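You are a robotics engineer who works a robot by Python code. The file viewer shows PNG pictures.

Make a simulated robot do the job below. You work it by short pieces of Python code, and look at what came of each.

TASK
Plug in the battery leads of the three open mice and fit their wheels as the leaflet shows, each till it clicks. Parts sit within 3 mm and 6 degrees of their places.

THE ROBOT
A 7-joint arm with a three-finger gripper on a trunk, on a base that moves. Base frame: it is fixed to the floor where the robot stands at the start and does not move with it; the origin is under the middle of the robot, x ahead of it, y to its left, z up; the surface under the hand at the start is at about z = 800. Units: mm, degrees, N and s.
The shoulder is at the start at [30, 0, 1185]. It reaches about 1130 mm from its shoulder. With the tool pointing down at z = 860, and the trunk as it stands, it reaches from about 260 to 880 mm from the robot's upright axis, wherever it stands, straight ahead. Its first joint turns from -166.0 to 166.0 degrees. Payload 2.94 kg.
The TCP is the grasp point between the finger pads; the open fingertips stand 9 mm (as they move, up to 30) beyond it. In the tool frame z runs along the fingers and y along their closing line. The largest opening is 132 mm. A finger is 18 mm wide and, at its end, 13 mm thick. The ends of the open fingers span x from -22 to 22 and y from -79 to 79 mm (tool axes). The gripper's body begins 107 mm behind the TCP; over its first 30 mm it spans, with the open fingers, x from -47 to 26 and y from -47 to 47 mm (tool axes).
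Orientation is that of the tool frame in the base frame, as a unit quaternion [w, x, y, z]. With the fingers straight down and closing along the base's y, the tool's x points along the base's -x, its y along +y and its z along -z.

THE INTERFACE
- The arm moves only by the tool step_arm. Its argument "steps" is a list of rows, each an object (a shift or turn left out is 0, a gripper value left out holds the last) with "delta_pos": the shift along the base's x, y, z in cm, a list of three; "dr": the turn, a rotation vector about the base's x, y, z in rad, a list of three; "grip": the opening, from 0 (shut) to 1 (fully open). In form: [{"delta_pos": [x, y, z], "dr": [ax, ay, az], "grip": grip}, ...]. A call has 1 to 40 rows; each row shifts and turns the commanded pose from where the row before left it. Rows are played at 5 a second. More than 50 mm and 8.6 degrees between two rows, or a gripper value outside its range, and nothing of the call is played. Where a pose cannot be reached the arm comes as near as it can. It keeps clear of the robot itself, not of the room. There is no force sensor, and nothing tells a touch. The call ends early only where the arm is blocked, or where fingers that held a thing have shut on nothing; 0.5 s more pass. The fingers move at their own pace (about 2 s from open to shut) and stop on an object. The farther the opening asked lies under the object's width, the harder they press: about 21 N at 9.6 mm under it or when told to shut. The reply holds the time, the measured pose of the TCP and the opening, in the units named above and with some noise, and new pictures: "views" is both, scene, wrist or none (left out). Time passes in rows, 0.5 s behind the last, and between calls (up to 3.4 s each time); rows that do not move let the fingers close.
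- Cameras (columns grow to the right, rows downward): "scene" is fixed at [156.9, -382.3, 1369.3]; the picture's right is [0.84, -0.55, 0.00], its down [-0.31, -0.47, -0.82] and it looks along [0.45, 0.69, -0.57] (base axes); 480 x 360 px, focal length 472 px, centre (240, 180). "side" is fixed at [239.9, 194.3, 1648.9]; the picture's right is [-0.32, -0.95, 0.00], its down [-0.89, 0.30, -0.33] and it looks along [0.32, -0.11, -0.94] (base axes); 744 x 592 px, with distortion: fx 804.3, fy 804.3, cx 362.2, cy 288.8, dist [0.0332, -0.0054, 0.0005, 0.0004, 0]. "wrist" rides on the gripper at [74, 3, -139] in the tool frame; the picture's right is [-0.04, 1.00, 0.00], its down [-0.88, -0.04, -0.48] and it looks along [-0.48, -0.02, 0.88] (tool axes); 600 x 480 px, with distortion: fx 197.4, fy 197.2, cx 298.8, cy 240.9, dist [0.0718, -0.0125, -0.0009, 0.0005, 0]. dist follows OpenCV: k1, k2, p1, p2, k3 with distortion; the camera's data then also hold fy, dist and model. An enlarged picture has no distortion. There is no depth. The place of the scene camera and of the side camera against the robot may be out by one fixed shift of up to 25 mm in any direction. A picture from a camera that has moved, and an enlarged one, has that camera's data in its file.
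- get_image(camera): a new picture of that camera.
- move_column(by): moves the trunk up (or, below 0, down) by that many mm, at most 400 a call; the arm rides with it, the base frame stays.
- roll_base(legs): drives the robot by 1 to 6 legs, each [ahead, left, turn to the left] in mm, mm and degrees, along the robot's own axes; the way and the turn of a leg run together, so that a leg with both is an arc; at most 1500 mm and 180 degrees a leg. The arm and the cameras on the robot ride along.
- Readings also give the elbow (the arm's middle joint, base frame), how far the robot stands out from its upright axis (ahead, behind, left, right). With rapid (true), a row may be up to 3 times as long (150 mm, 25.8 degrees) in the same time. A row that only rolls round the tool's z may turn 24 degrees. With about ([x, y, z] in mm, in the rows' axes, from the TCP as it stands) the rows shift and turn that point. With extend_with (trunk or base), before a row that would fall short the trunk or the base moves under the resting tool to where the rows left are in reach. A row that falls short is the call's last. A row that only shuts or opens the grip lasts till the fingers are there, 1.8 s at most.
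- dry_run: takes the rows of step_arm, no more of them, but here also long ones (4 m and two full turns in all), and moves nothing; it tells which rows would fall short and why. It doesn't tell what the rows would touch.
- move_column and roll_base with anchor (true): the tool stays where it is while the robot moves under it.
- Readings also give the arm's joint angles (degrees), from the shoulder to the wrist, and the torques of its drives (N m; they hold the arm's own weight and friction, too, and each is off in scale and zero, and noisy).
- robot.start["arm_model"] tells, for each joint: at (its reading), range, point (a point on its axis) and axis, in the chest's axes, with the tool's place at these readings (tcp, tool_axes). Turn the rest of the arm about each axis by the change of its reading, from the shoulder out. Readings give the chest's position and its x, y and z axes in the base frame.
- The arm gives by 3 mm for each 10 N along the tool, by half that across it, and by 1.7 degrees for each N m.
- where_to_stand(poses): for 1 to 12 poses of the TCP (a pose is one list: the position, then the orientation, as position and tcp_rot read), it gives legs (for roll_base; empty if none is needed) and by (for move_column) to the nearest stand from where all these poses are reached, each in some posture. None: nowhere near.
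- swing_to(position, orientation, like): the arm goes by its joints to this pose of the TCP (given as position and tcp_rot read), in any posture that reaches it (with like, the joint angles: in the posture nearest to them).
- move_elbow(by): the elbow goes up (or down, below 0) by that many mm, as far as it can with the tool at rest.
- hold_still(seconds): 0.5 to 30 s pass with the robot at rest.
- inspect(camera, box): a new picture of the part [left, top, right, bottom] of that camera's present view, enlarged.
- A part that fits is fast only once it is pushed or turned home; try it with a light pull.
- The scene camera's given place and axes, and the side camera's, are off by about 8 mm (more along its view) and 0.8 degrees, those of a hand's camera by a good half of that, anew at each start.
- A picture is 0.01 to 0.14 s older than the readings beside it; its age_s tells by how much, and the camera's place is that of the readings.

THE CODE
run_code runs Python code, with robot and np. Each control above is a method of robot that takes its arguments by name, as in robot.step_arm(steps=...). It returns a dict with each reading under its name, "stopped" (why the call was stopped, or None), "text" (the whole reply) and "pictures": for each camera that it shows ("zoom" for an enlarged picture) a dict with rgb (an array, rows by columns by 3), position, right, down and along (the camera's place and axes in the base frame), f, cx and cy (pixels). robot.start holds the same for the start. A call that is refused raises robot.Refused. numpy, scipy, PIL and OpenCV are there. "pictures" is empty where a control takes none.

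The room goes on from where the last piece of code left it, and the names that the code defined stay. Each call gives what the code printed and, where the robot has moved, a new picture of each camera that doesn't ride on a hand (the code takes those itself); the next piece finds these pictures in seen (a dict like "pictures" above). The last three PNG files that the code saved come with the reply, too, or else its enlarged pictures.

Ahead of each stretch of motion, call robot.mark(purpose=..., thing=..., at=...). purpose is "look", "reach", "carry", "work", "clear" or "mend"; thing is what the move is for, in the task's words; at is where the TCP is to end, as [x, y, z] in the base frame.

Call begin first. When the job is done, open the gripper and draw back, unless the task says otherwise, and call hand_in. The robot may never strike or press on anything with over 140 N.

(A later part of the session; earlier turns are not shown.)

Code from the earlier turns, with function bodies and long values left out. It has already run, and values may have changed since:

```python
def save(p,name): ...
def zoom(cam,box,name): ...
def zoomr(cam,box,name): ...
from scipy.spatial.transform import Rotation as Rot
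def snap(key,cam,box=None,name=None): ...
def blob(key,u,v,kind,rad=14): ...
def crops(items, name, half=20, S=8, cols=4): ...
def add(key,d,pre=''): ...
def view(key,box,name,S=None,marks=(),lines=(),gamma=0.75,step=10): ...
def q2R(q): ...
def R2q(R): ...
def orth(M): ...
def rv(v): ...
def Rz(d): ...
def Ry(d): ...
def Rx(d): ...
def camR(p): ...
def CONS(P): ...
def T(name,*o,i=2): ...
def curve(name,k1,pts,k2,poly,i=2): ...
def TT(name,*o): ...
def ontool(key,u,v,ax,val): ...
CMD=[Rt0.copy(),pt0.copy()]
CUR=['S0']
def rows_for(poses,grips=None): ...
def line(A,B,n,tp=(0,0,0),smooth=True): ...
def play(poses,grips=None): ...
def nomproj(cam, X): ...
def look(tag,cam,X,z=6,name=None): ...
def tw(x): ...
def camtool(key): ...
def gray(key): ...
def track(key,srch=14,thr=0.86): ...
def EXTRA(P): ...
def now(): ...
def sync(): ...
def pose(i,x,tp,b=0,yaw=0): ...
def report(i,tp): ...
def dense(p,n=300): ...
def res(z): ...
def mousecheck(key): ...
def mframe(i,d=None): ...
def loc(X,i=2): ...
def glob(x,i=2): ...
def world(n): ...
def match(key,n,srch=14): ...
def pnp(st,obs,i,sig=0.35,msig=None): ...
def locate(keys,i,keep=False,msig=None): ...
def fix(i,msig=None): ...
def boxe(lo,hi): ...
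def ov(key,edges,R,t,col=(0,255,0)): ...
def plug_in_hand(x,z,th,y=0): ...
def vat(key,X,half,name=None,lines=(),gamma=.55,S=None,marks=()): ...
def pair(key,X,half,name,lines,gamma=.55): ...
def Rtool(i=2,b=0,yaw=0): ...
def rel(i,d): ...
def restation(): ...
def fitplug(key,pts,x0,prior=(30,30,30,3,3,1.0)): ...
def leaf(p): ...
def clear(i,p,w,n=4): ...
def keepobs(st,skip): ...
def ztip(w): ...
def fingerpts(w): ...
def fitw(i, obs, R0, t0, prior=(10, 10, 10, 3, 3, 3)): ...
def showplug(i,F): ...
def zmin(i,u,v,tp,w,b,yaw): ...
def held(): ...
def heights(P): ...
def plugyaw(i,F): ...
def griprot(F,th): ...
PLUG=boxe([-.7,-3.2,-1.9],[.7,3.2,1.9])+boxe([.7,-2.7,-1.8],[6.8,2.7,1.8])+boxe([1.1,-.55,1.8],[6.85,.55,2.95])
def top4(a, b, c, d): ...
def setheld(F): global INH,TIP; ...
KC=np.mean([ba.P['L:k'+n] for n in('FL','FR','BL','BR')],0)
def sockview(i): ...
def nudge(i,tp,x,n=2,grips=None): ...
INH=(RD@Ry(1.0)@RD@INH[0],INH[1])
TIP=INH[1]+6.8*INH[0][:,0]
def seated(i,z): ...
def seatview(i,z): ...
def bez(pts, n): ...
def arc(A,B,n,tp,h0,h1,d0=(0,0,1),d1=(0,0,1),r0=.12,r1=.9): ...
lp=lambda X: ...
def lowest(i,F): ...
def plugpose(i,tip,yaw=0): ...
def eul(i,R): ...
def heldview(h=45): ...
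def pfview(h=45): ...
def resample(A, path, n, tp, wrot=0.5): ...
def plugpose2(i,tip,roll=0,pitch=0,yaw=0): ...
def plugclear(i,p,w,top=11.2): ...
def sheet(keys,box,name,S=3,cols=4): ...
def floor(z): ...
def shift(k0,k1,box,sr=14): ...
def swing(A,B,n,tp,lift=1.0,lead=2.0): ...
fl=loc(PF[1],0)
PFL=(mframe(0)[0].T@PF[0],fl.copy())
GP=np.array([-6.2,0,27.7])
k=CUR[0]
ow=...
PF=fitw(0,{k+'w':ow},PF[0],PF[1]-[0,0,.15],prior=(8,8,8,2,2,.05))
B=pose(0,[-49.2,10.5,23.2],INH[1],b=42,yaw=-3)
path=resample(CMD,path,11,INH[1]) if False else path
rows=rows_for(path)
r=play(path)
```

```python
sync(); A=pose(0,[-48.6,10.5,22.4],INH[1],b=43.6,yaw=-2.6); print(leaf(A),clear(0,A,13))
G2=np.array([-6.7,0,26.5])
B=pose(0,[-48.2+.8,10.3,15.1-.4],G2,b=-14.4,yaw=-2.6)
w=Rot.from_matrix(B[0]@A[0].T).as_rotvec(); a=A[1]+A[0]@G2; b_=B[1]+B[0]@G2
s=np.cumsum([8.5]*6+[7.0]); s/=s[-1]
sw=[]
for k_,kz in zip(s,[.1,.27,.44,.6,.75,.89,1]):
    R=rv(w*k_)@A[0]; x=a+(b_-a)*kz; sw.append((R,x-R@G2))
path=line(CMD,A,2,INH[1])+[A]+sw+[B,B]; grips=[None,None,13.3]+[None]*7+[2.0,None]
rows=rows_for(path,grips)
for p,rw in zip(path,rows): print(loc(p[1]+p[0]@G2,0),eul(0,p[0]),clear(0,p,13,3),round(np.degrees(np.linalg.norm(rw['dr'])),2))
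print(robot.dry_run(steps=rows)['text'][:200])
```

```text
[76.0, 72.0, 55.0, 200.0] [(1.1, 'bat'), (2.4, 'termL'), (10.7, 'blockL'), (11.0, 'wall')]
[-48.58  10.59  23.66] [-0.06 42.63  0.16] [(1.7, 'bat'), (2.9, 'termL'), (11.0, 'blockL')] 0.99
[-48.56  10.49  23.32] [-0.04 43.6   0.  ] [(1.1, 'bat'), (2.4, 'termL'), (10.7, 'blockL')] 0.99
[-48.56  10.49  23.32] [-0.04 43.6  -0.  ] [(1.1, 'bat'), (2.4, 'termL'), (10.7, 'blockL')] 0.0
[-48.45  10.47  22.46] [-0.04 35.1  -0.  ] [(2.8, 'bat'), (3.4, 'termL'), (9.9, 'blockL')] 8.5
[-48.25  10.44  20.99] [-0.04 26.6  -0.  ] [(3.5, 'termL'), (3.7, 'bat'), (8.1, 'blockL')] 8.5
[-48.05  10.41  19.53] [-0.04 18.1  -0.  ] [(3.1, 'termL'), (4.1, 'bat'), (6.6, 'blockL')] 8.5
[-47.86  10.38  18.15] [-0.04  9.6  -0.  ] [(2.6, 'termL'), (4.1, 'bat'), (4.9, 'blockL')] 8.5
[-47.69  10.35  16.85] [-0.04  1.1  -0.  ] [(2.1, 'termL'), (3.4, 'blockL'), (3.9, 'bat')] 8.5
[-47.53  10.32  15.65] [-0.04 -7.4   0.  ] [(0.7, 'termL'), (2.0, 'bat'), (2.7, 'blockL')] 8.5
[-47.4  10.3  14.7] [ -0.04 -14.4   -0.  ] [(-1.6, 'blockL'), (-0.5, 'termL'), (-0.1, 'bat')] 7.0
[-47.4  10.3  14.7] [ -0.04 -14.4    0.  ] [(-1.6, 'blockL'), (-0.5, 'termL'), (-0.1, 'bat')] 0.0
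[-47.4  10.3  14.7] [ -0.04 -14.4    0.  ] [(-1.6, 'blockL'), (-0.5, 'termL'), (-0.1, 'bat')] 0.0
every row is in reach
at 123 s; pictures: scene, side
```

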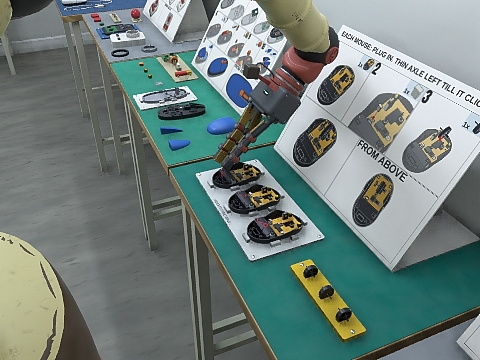

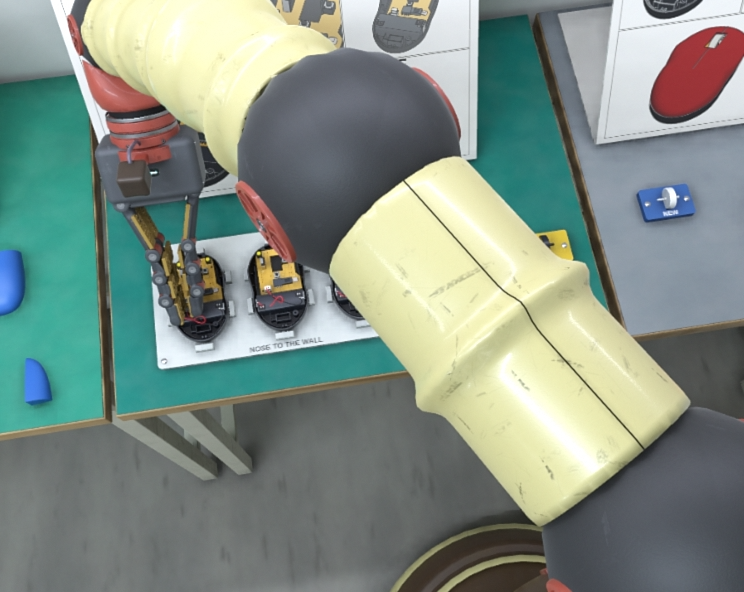

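```python
d=mframe(0)[0]@np.array([-.7,0,0]); up=np.array([0,0,1.])
A2=(A[0],A[1]+d+.55*up); B2=(B[0],B[1]+d+.1*up)
path=line(CMD,A2,2,INH[1])+[A2]+[(p[0],p[1]+d+.1*up) for p in sw]+[B2,B2]
print([clear(0,p,13,1) for p in path])
robot.mark(purpose='work',thing='battery lead plug of the left mouse: grip anew to stand it upright',at=B2[1].tolist())
r=play(path,grips); fix(0); report(0,G2); k=CUR[0]
view(k+'w',[255,240,345,335],'a.png',gamma=.55,step=5); vat(k+'c',tw(G2),60,'c.png')
```

```text
[[(1.9, 'bat')], [(1.5, 'bat')], [(1.5, 'bat')], [(2.4, 'bat')], [(3.2, 'termL')], [(2.9, 'termL')], [(2.6, 'termL')], [(2.2, 'termL')], [(0.8, 'termL')], [(-0.4, 'termL')], [(-0.4, 'termL')], [(-0.4, 'termL')]]
S71 t 127.3 stopped None pos [554.3, 294.1, 849.8] err [-0.12 -0.63  0.46] [0.07 0.22 0.  ] w 6.5 tq [-0.36, -28.7, -21.64, -8.66, -0.21, -0.2, 0.01]
located S71 69 of 69 own {'wrist': 5, 'side': 0, 'scene': 6} rms 0.31 corr [-0.04 -0.   -0.02 -0.45  0.14 -0.14] mouse [-0.01  0.01  2.03  0.83 -0.46 -0.03]
point [-48.82  10.11  15.1 ] yaw,b,roll [ -0.06 -14.19   0.  ] | true-cmd [-0.57 -0.57  0.27] [ 0.04  0.21 -0.02]
at 127 s; pictures: scene, side, a.png, c.png
```

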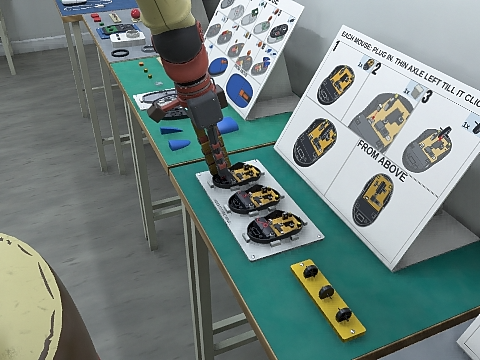

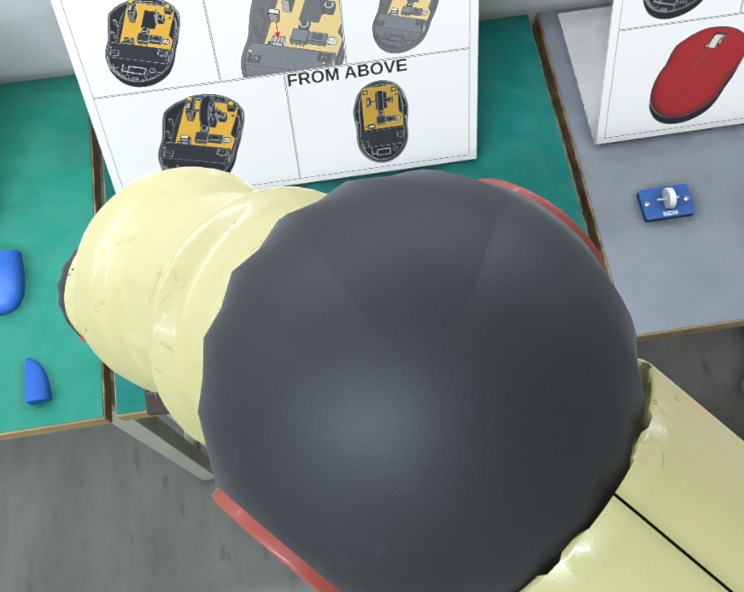

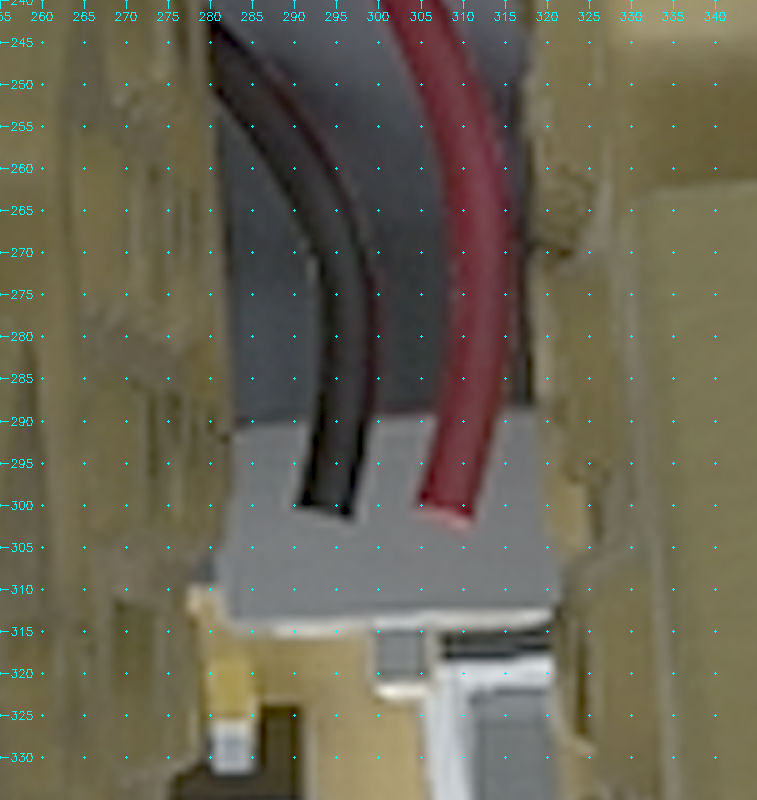

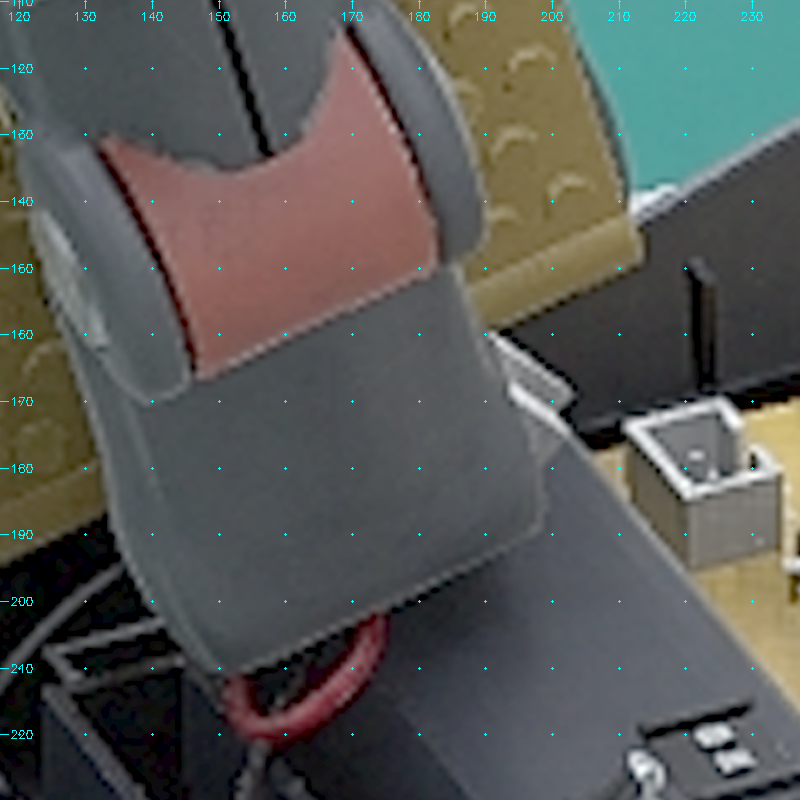

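```python
k=CUR[0]
view(k+'c',[182,152,212,188],'c.png',S=22,gamma=.6,step=2)
ow=[((-.7,0,-1.9),(300.5,289.6)),((-.7,-3.2,1.9),(281.6,314.6)),((-.7,3.2,1.9),(322.3,312.4)),((1.1,-.55,2.95),(299.7,321.8)),((1.1,.55,2.95),(306.4,321.5))]
oc=[((6.85,-.55,2.95),(203.3,168.6))]
R0,t0=plug_in_hand(-9,26.3,58)
PF=fitw(0,{k+'w':ow,k+'c':oc},R0,t0,prior=(3,6,3,2,2,1)); setheld(PF); print(loc(PF[1]+PF[0]@np.array([6.8,0,-1.8]),0))
pair(k+'w',held()[1],45,'a.png',ov(k+'w',PLUG,*held())); pair(k+'c',held()[1]+3*held()[0][:,0],25,'b.png',ov(k+'c',PLUG,*held()))
for dz in (2.6,-1.5,-2.5,-3.7):
    B=plugpose2(0,KC+[0,0,dz]); print(dz,eul(0,B[0]),clear(0,B,6.5,5),leaf(B))
```

```text
flange [-46.28  10.06  16.  ] mid [-44.11  10.04  13.86] tip [-41.43  10.02  11.23] axis [ 0.71 -0.01 -0.7 ] psi 44.5 rib [ 0.7  -0.02  0.71]
maxres 0.3586707192736185
in hand [-9.38  0.04 26.26] [58.71  1.19 -0.46]
[-42.69  10.05   9.95]
2.6 [ 0.84 31.29 -1.39] [(4.5, 'rib1'), (5.6, 'pcb'), (6.1, 'sock'), (7.0, 'bat'), (7.1, 'termL')] [121.0, 82.0, 78.0, 226.0]
-1.5 [ 0.84 31.29 -1.39] [(0.4, 'rib1'), (1.5, 'pcb'), (2.0, 'sock'), (2.9, 'bat'), (3.0, 'termL')] [119.0, 80.0, 77.0, 224.0]
-2.5 [ 0.84 31.29 -1.39] [(-0.6, 'rib1'), (0.5, 'pcb'), (1.0, 'sock'), (1.9, 'bat'), (2.0, 'termL')] [118.0, 79.0, 76.0, 224.0]
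-3.7 [ 0.84 31.29 -1.39] [(-1.8, 'rib1'), (-0.7, 'pcb'), (-0.2, 'sock'), (0.7, 'bat'), (0.8, 'termL')] [118.0, 79.0, 75.0, 223.0]
at 127 s; pictures: c.png, a.png, b.png
```

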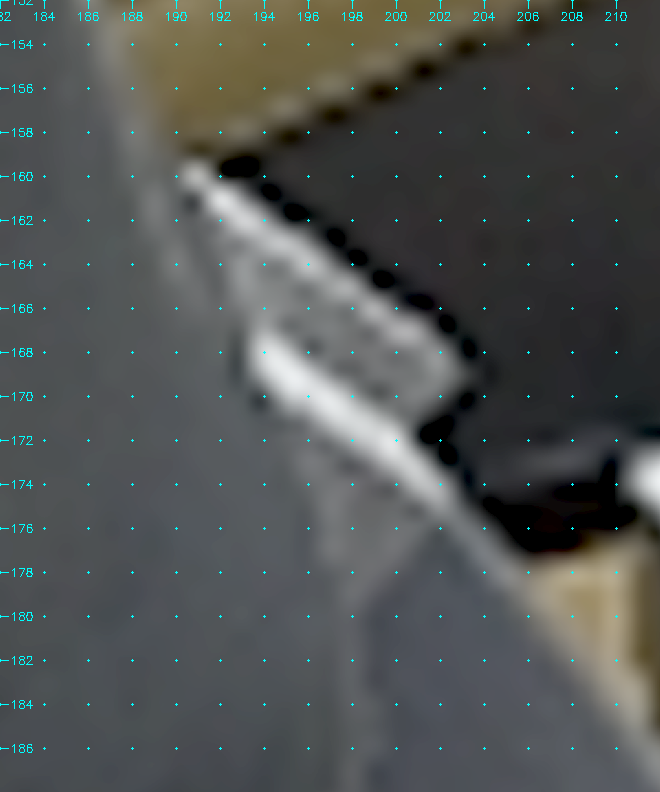

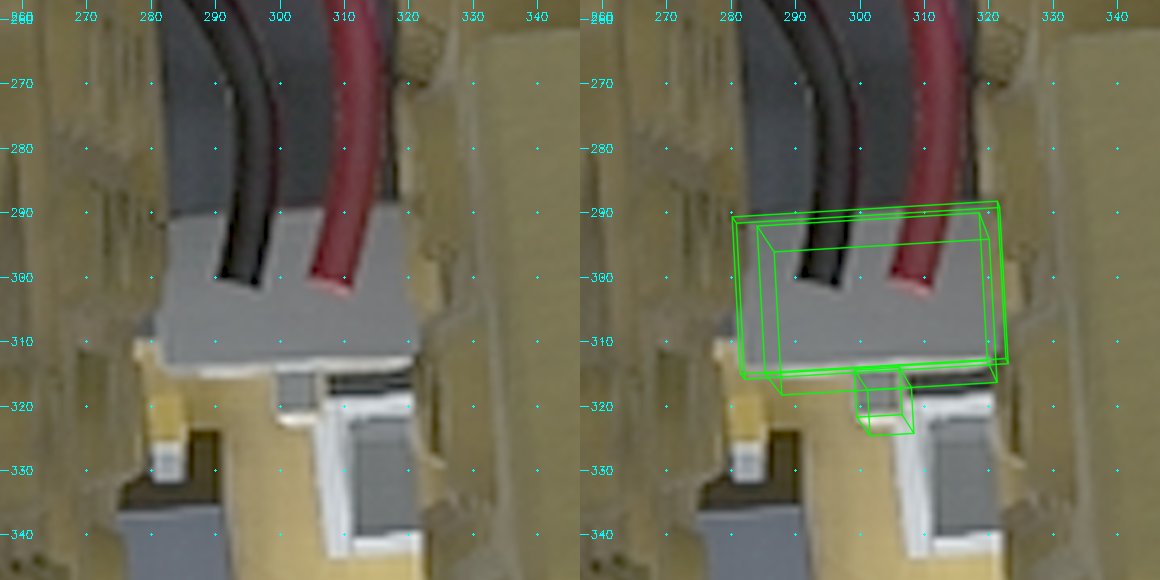

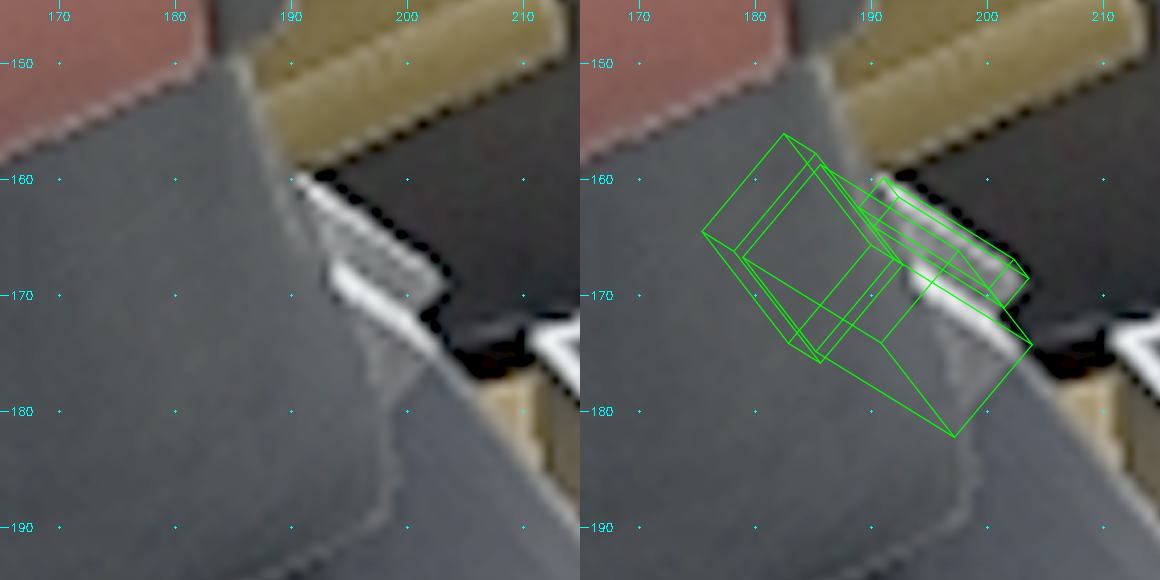

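```python
ow+=[((6.85,0,2.95),(303.2,323)),((6.8,0,1.8),(302.5,315.2))]; oc+=[((6.8,-2.7,1.8),(202.8,175))]
PF=fitw(0,{k+'w':ow,k+'c':oc},R0,t0,prior=(3,6,3,2,2,1)); setheld(PF)
sync(); B=plugpose2(0,KC+[0,0,2.6],2,0); print(eul(0,B[0]))
path=arc(CMD,B,12,TIP,5,7,r0=.07,r1=.97)
rows=rows_for(path)
for p,rw in zip(path,rows): print(loc(p[1]+p[0]@TIP,0),eul(0,p[0]),clear(0,p,6.5,2),round(np.degrees(np.linalg.norm(rw['dr'])),1))
assert min(clear(0,p,6.5,1)[0][0] for p in path)>0.3
assert max(np.degrees(np.linalg.norm(r['dr'])) for r in rows)<8.55
robot.mark(purpose='carry',thing='battery lead plug of the left mouse',at=plugpose2(0,KC+[0,0,-2.3],2,0)[1].tolist())
r=play(path); fix(0); report(0,TIP); showplug(0,held()); sockview(0)
```

```text
flange [-46.46  10.06  16.2 ] mid [-44.38   9.93  13.98] tip [-41.81   9.76  11.25] axis [ 0.68 -0.04 -0.73] psi 46.7 rib [ 0.73 -0.01  0.69]
maxres 0.5641325443965002
in hand [-9.26  0.03 26.02] [60.89 -1.04 -0.76]
[ 2.96 29.09  3.47]
[-41.81   9.76  11.59] [ -0.06 -14.19   0.  ] [(1.8, 'blockL'), (1.9, 'bat')] 0.0
[-41.79   9.77  12.58] [ -0.06 -14.19   0.  ] [(2.8, 'blockL'), (2.9, 'bat')] 0.0
[-41.45   9.87  14.1 ] [  0.03 -11.9    0.13] [(4.7, 'blockL'), (4.8, 'bat')] 2.3
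[-39.84  10.36  15.14] [ 0.23 -7.6   0.39] [(5.4, 'blockL'), (6.5, 'bat')] 4.3
[-37.56  11.06  15.21] [ 0.55 -1.31  0.79] [(7.3, 'blockL'), (7.8, 'termL')] 6.3
[-35.14  11.79  14.81] [1.   6.27 1.31] [(8.5, 'bat'), (8.5, 'termL')] 7.6
[-32.83  12.49  13.95] [ 1.53 13.97  1.93] [(8.9, 'bat'), (10.8, 'termL')] 7.7
[-31.15  13.    12.38] [ 2.08 20.57  2.53] [(8.7, 'bat'), (10.6, 'rib1')] 6.6
[-30.57  13.18  10.44] [ 2.54 25.31  3.03] [(7.8, 'bat'), (8.5, 'rib1')] 4.8
[-30.47  13.21   8.87] [ 2.84 28.1   3.35] [(6.7, 'bat'), (7.0, 'rib1')] 2.8
[-30.47  13.21   7.88] [ 2.96 29.09  3.47] [(5.9, 'bat'), (5.9, 'rib1')] 1.0
[-30.47  13.21   7.54] [ 2.96 29.09  3.47] [(5.5, 'bat'), (5.5, 'rib1')] 0.0
S72 t 129.9 stopped None pos [590.4, 292.4, 852.2] err [0.84 2.01 0.17] [ 0.14  0.24 -0.11] w 6.5 tq [0.5, -37.56, -23.22, -9.41, 0.58, 1.05, -0.09]
located S72 96 of 96 own {'wrist': 12, 'side': 16, 'scene': 4} rms 0.29 corr [ 0.04 -0.14  0.02  0.02 -0.71 -0.5 ] mouse [ 0.01  0.03  2.03  0.85 -0.43  0.  ]
point [-29.87  14.68   7.19] yaw,b,roll [ 2.96 29.21  3.66] | true-cmd [ 0.57  1.52 -0.32] [ 0.17  0.1  -0.09]
flange [-29.86  14.43  13.98] mid [-29.86  14.54  10.93] tip [-29.87  14.68   7.19] axis [-0.    0.04 -1.  ] psi 87.8 rib [ 1. -0. -0.]
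at 130 s; pictures: scene, side, a.png, b.png, c.png
```

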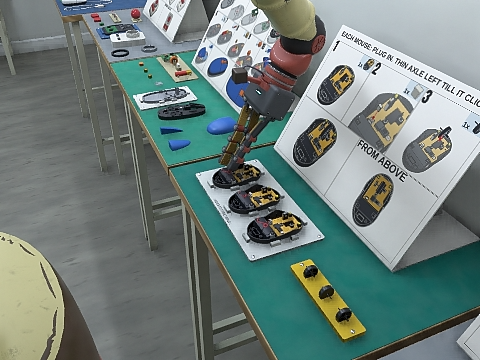

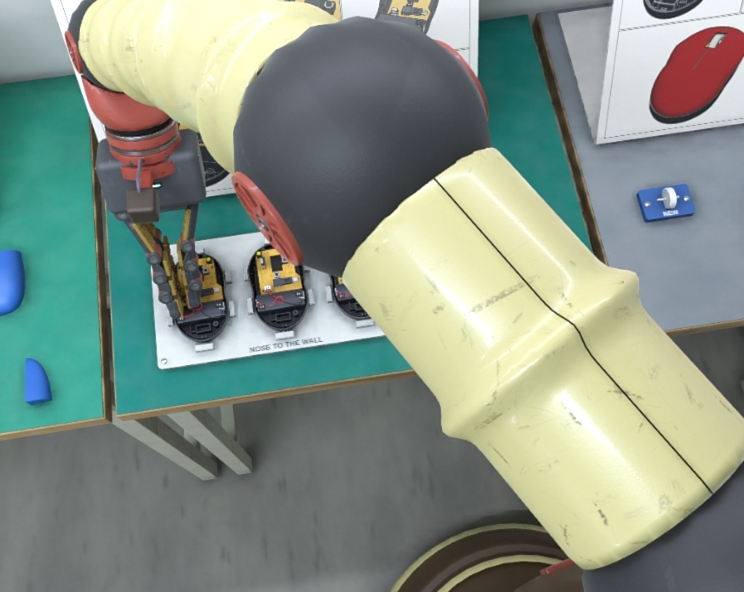

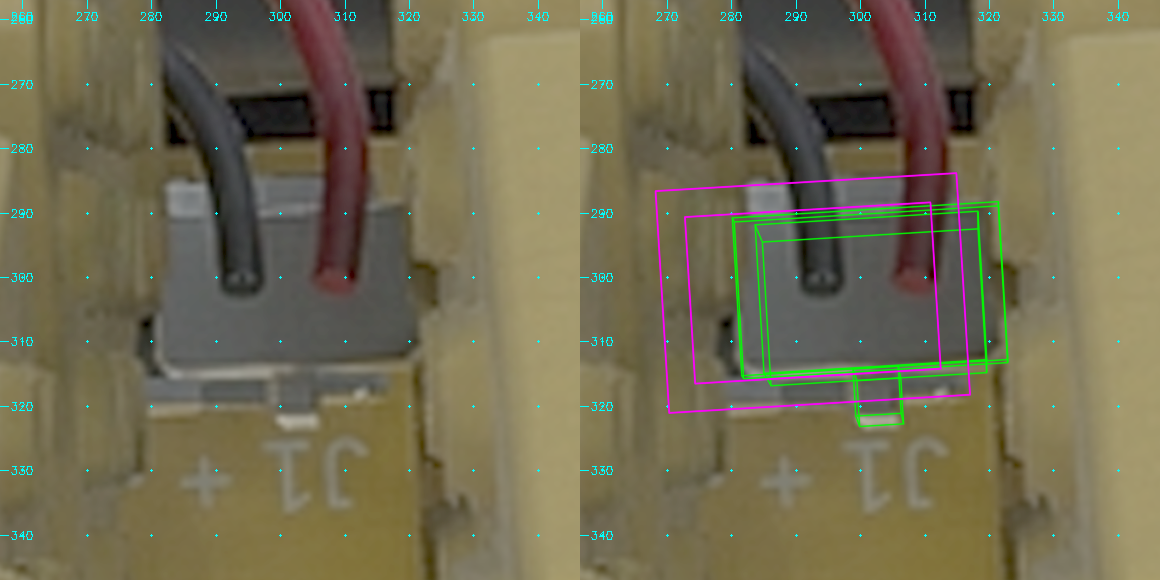

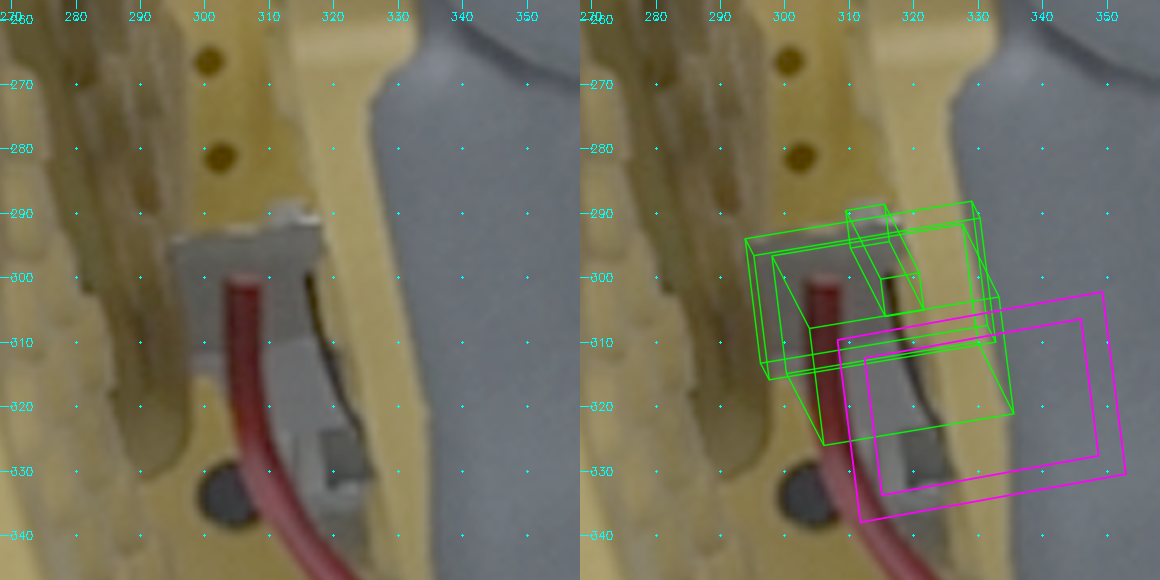

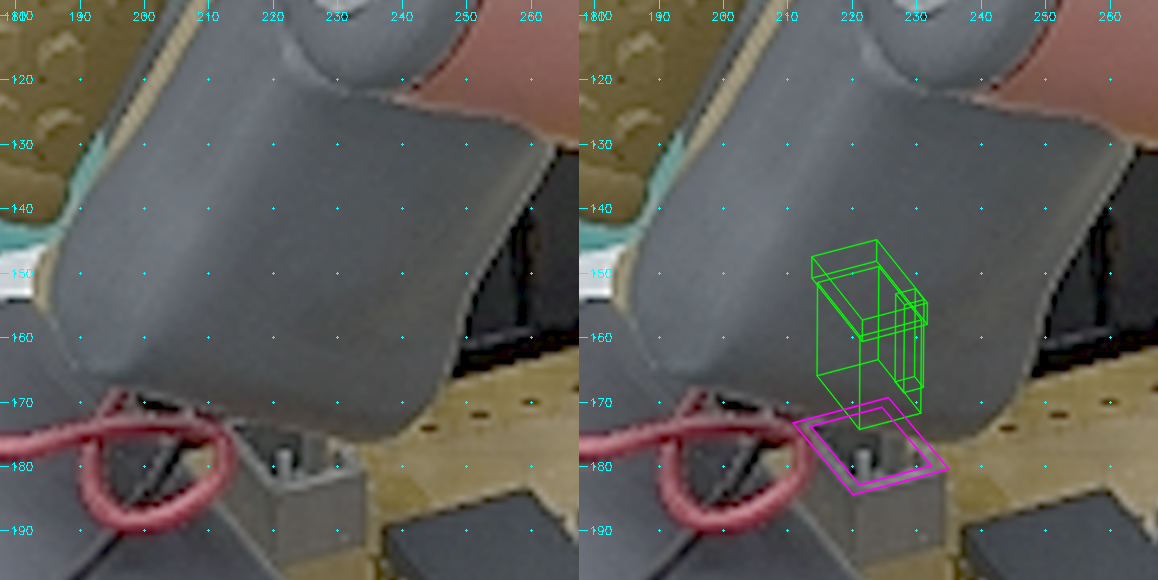

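```python
nudge(0,TIP,KC+[0,0.05,1.7]); sockview(0)
```

```text
S73 t 130.5 stopped None pos [589.3, 290.5, 852.0] err [-0.35  0.15  0.85] [-0.13 -0.08  0.1 ] w 6.5 tq [0.86, -36.51, -23.34, -9.67, 0.65, 1.21, -0.13]
located S73 97 of 97 own {'wrist': 12, 'side': 17, 'scene': 5} rms 0.3 corr [ 0.07  0.02 -0.13  0.21 -1.06 -1.27] mouse [-0.01  0.02  2.03  0.85 -0.43  0.01]
point [-30.44  12.31   6.21] yaw,b,roll [ 2.9  29.15  3.6 ] | true-cmd [ 0.05 -0.95 -0.43] [-0.06 -0.05 -0.02]
off [ 0.03 -0.95 -0.43]
at 131 s; pictures: scene, side, a.png, b.png, c.png
```

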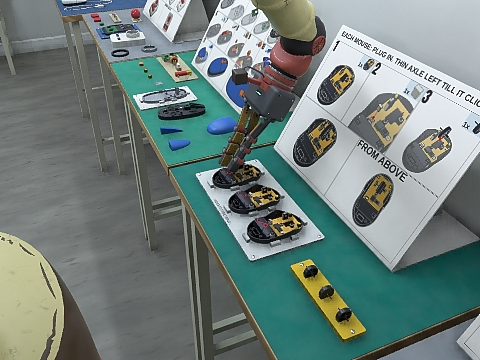

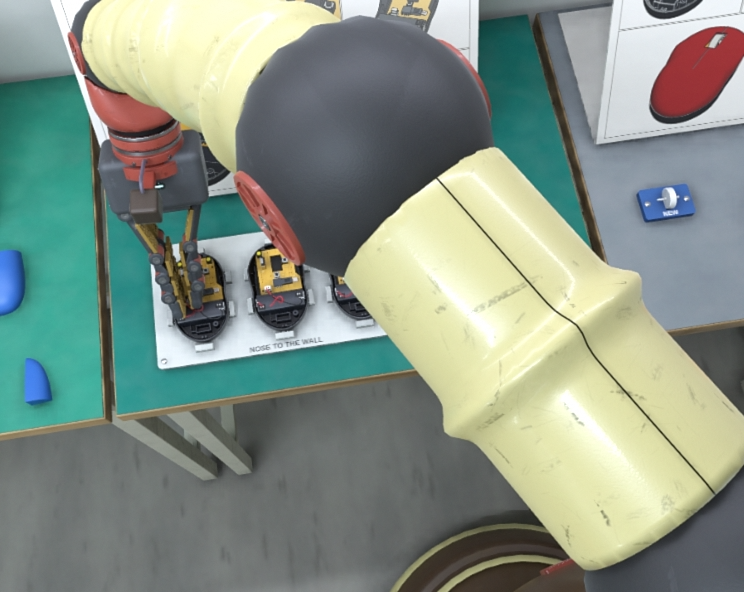

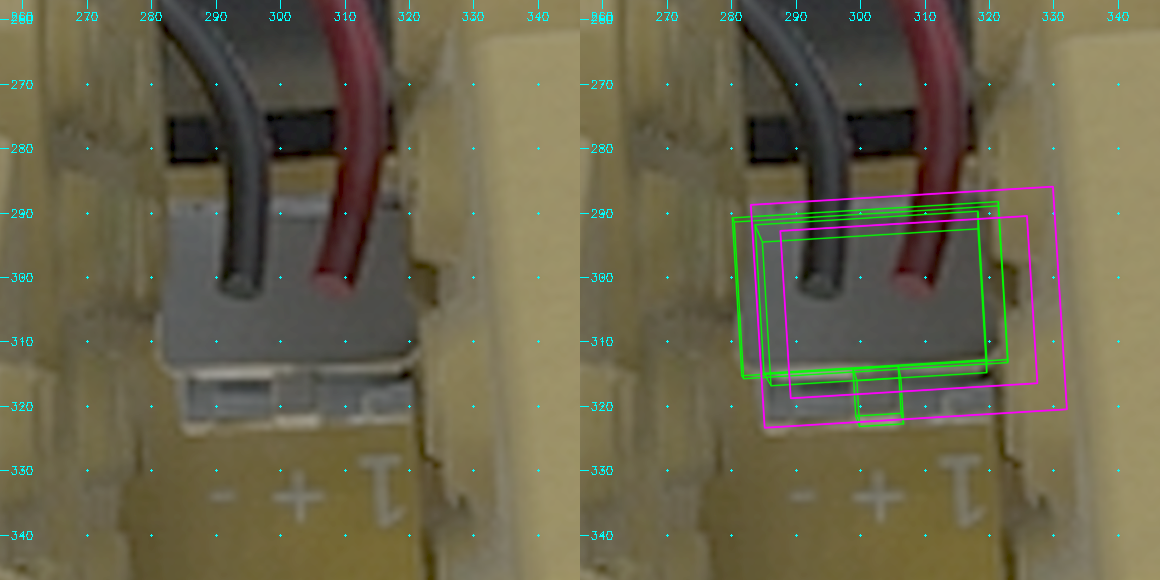

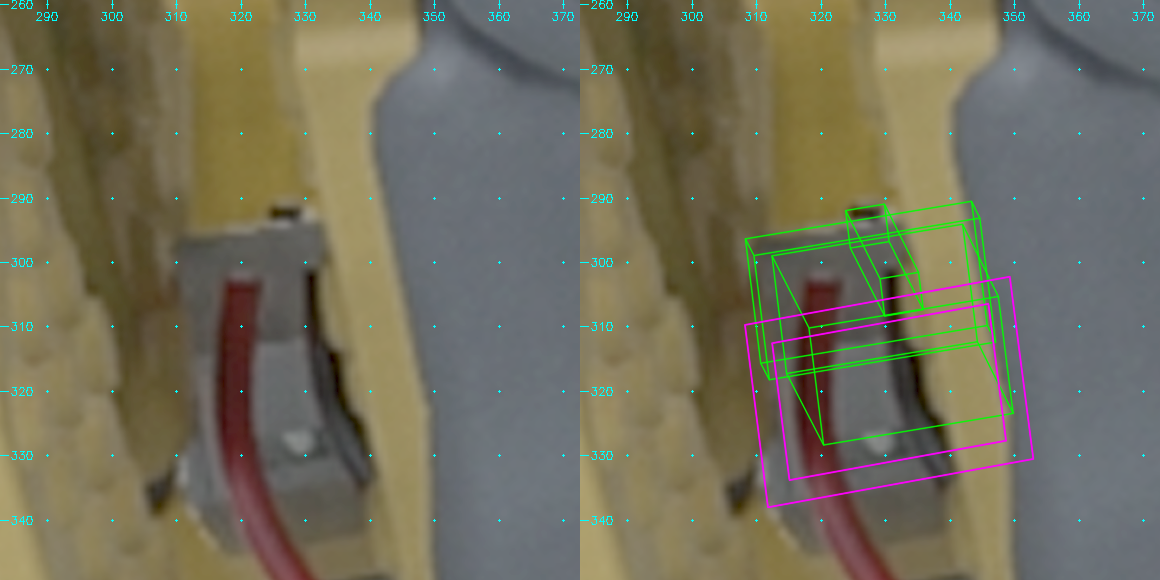

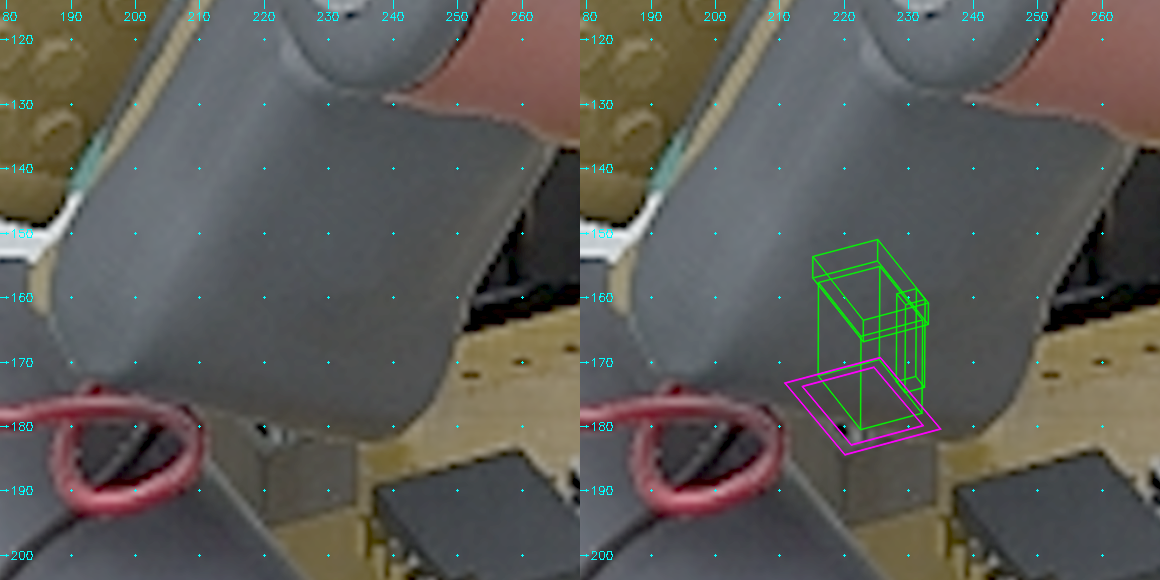

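```python
nudge(0,TIP,KC+[0,0.0,0.9],n=1); print(clear(0,now(),6.5))
off=loc(tw(TIP),0)-KC
if abs(off[0])<.3 and abs(off[1])<.3:
    robot.mark(purpose='work',thing='battery lead plug of the left mouse',at=plugpose2(0,KC+[0,0,-2.3],2,0)[1].tolist())
    nudge(0,TIP,KC+[-.5*off[0],-.5*off[1],-2.0],n=1); print(clear(0,now(),6.5))
sockview(0)
```

```text
S74 t 131.2 stopped None pos [589.3, 289.8, 849.8] err [-0.3  -0.54 -0.57] [-0.07 -0.02  0.13] w 6.5 tq [1.26, -36.57, -23.68, -9.69, 0.59, 1.14, -0.04]
located S74 95 of 95 own {'wrist': 10, 'side': 16, 'scene': 5} rms 0.29 corr [ 0.06  0.05 -0.12 -0.18  0.37 -0.06] mouse [-0.01  0.03  2.04  0.85 -0.42  0.  ]
point [-30.93  12.97   5.23] yaw,b,roll [ 2.91 29.17  3.58] | true-cmd [-0.45 -0.25 -0.62] [-0.01  0.02  0.01]
off [-0.46 -0.25 -0.61]
[(2.9, 'rib1'), (3.1, 'bat'), (3.5, 'sock'), (3.9, 'pcb')]
at 131 s; pictures: scene, side, a.png, b.png, c.png
```

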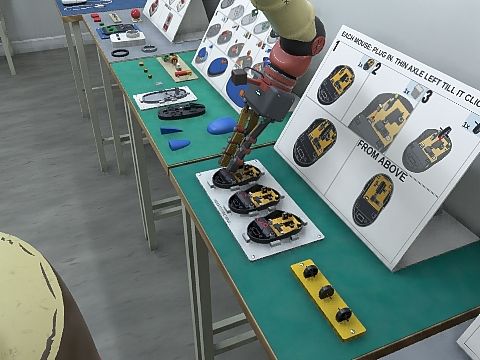

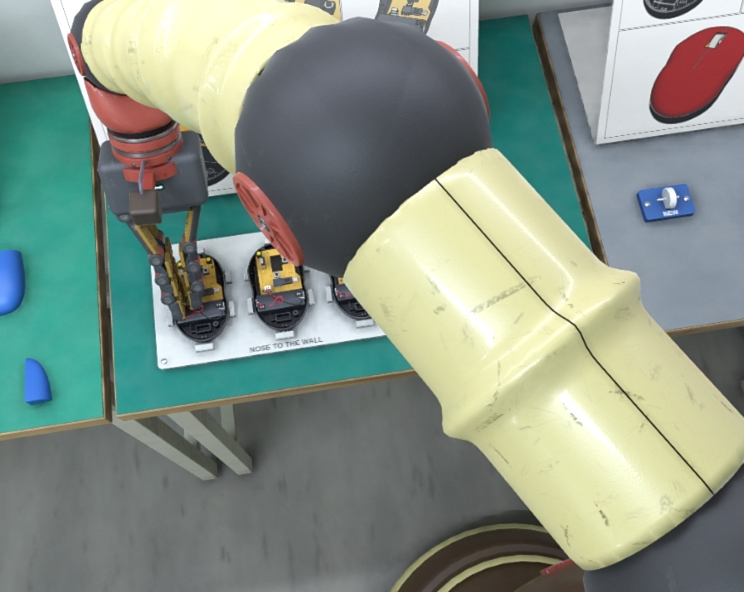

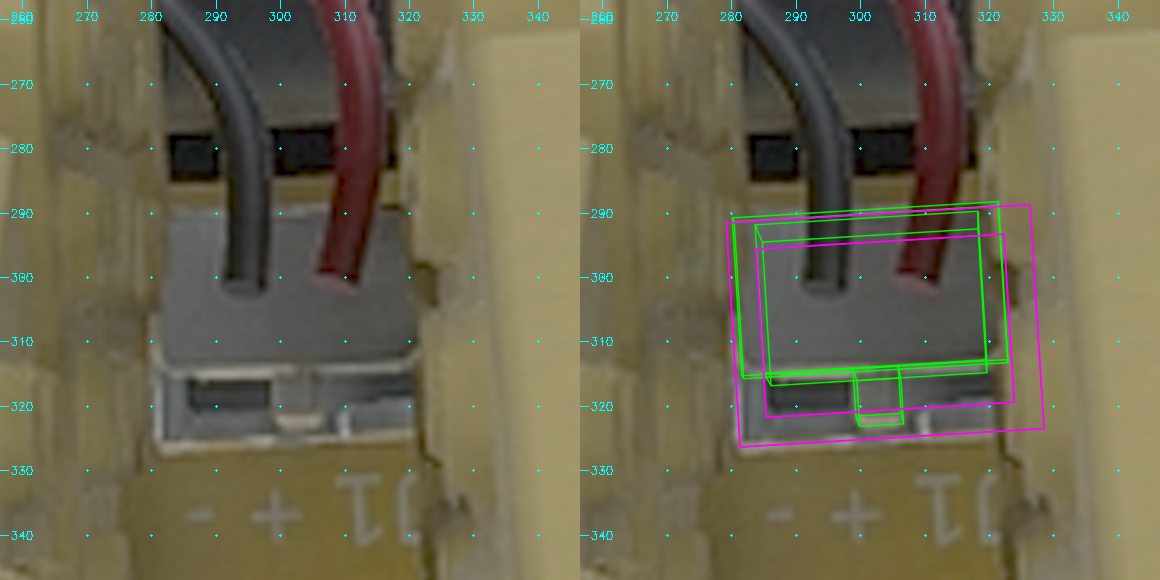

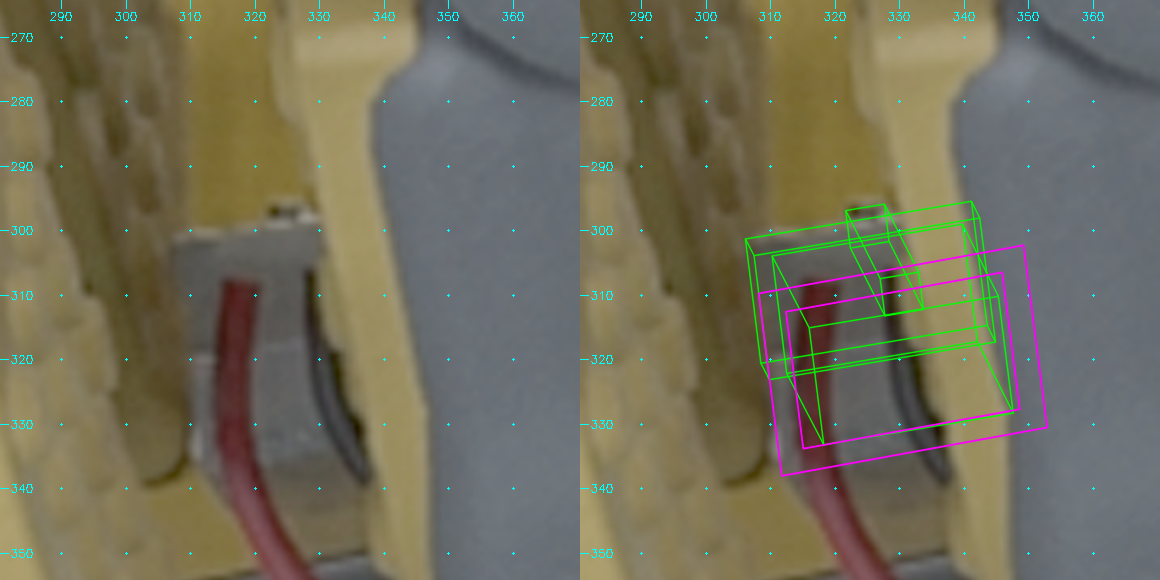

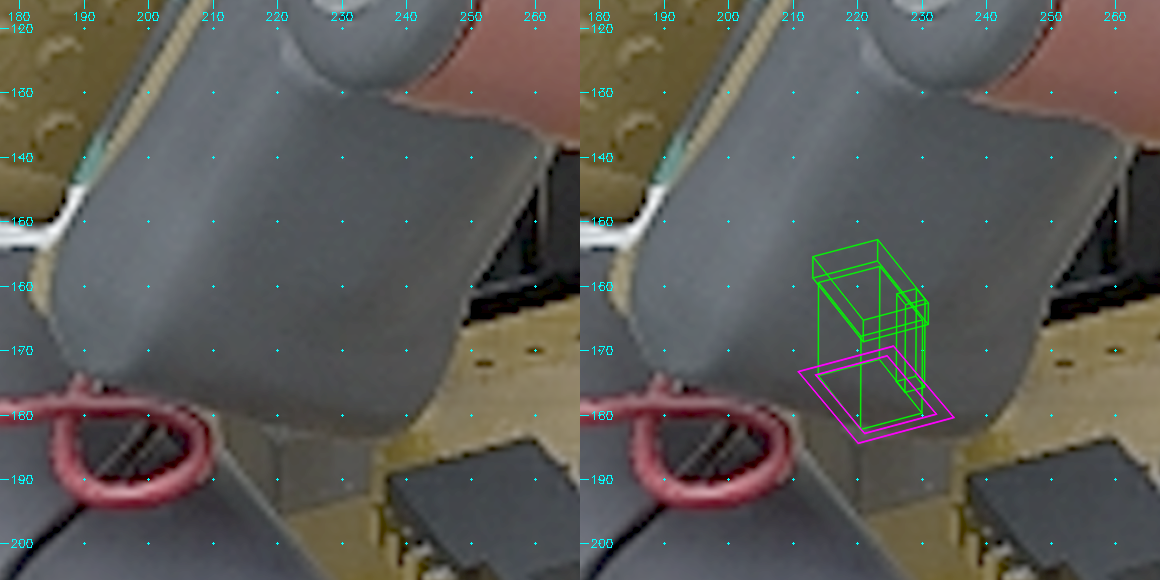

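```python
sync(); robot.mark(purpose='work',thing='battery lead plug of the left mouse',at=rel(0,[.45,.25,-2.1])[1].tolist())
r=play([rel(0,[.45,.25,-.1]),rel(0,[.45,.25,-2.1])]); fix(0); report(0,TIP); print(clear(0,now(),6.5)); sockview(0)
```

```text
S75 t 131.9 stopped None pos [590.5, 290.7, 848.0] err [0.89 0.36 0.36] [-0.07  0.18  0.02] w 6.5 tq [1.58, -38.41, -23.42, -9.88, 0.54, 0.84, -0.13]
located S75 96 of 96 own {'wrist': 12, 'side': 16, 'scene': 5} rms 0.29 corr [ 0.04 -0.12 -0.   -0.33 -0.11 -0.44] mouse [-0.02  0.03  1.83  0.94 -0.25  0.02]
point [-30.12  13.33   3.04] yaw,b,roll [ 2.9  29.22  3.54] | true-cmd [ 0.48  0.31 -0.08] [-0.03  0.06  0.01]
[(1.0, 'rib1'), (1.3, 'bat'), (1.6, 'sock'), (1.7, 'pcb')]
at 132 s; pictures: scene, side, a.png, b.png, c.png
```

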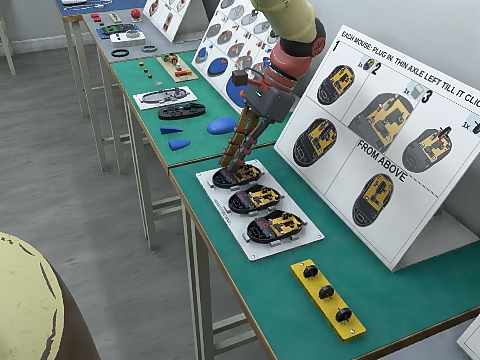

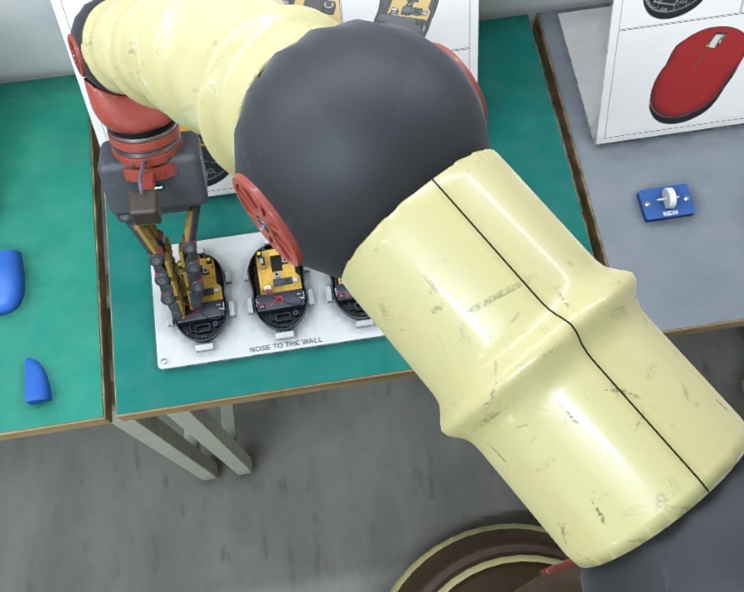

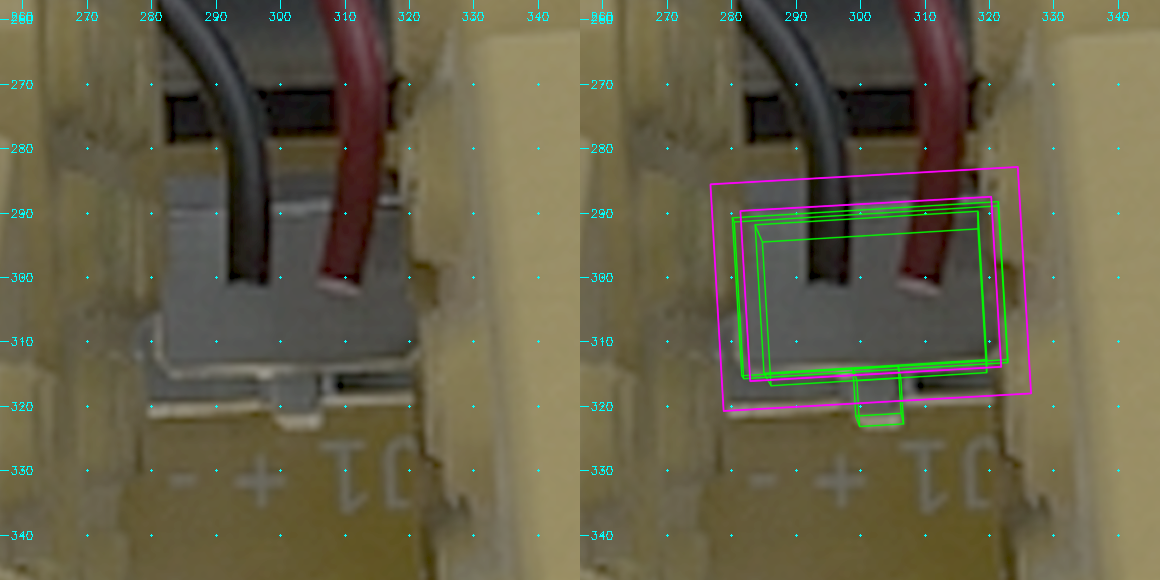

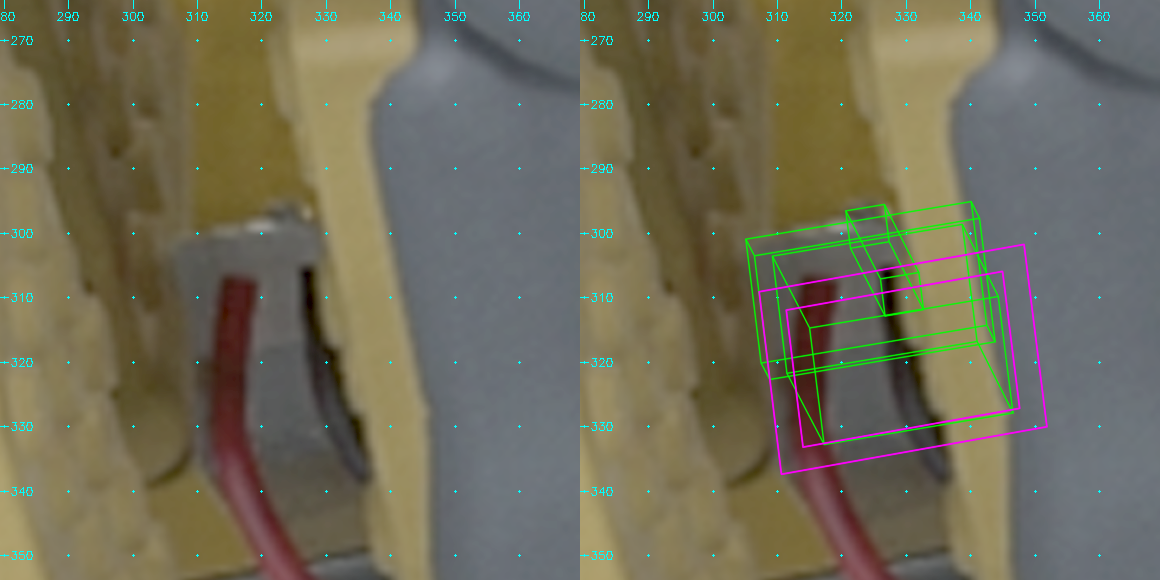

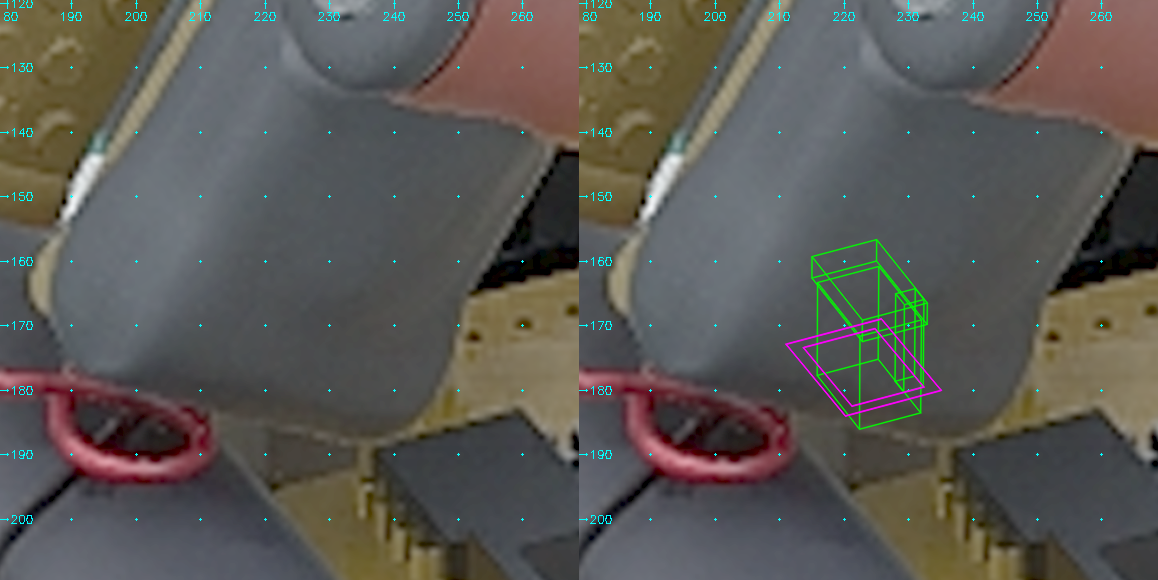

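```python
sync()
for d in ([0,0,0],[0,-.8,0],[0,-1.2,0]): print(d,clear(0,rel(0,d),9.7))
robot.mark(purpose='clear',thing='battery lead plug of the left mouse',at=rel(0,[0,-.8,7])[1].tolist())
r=play([rel(0,[-.2,-.8,0])],[10.2]); fix(0); report(0,TIP); print(clear(0,now(),r['width'])); seatview(0,2.3)
```

```text
[0, 0, 0] [(-1.6, 'wall'), (-0.4, 'rib1'), (0.9, 'bat'), (1.5, 'pcb')]
[0, -0.8, 0] [(-0.4, 'rib1'), (0.9, 'bat'), (1.2, 'wall'), (1.5, 'pcb')]
[0, -1.2, 0] [(-0.4, 'rib1'), (0.9, 'bat'), (1.5, 'pcb'), (2.6, 'termL')]
S76 t 132.7 stopped None pos [591.0, 289.4, 849.2] err [ 1.16 -0.43  1.64] [-0.13  0.12  0.14] w 10.0 tq [0.11, -36.6, -23.02, -9.17, 0.5, 0.98, -0.13]
located S76 93 of 93 own {'wrist': 13, 'side': 13, 'scene': 5} rms 0.29 corr [ 0.11 -0.08 -0.17 -0.74  0.52 -1.51] mouse [ 0.05  0.02 -0.31 -0.13  0.8   0.  ]
point [-29.36  11.62   3.17] yaw,b,roll [ 2.86 29.26  3.51] | true-cmd [0.38 0.14 0.13] [-0.02  0.04 -0.03]
[(0.9, 'rib1'), (1.6, 'pcb'), (1.7, 'bat'), (1.9, 'sock')]
at 133 s; pictures: scene, side, a.png, b.png, c.png
```

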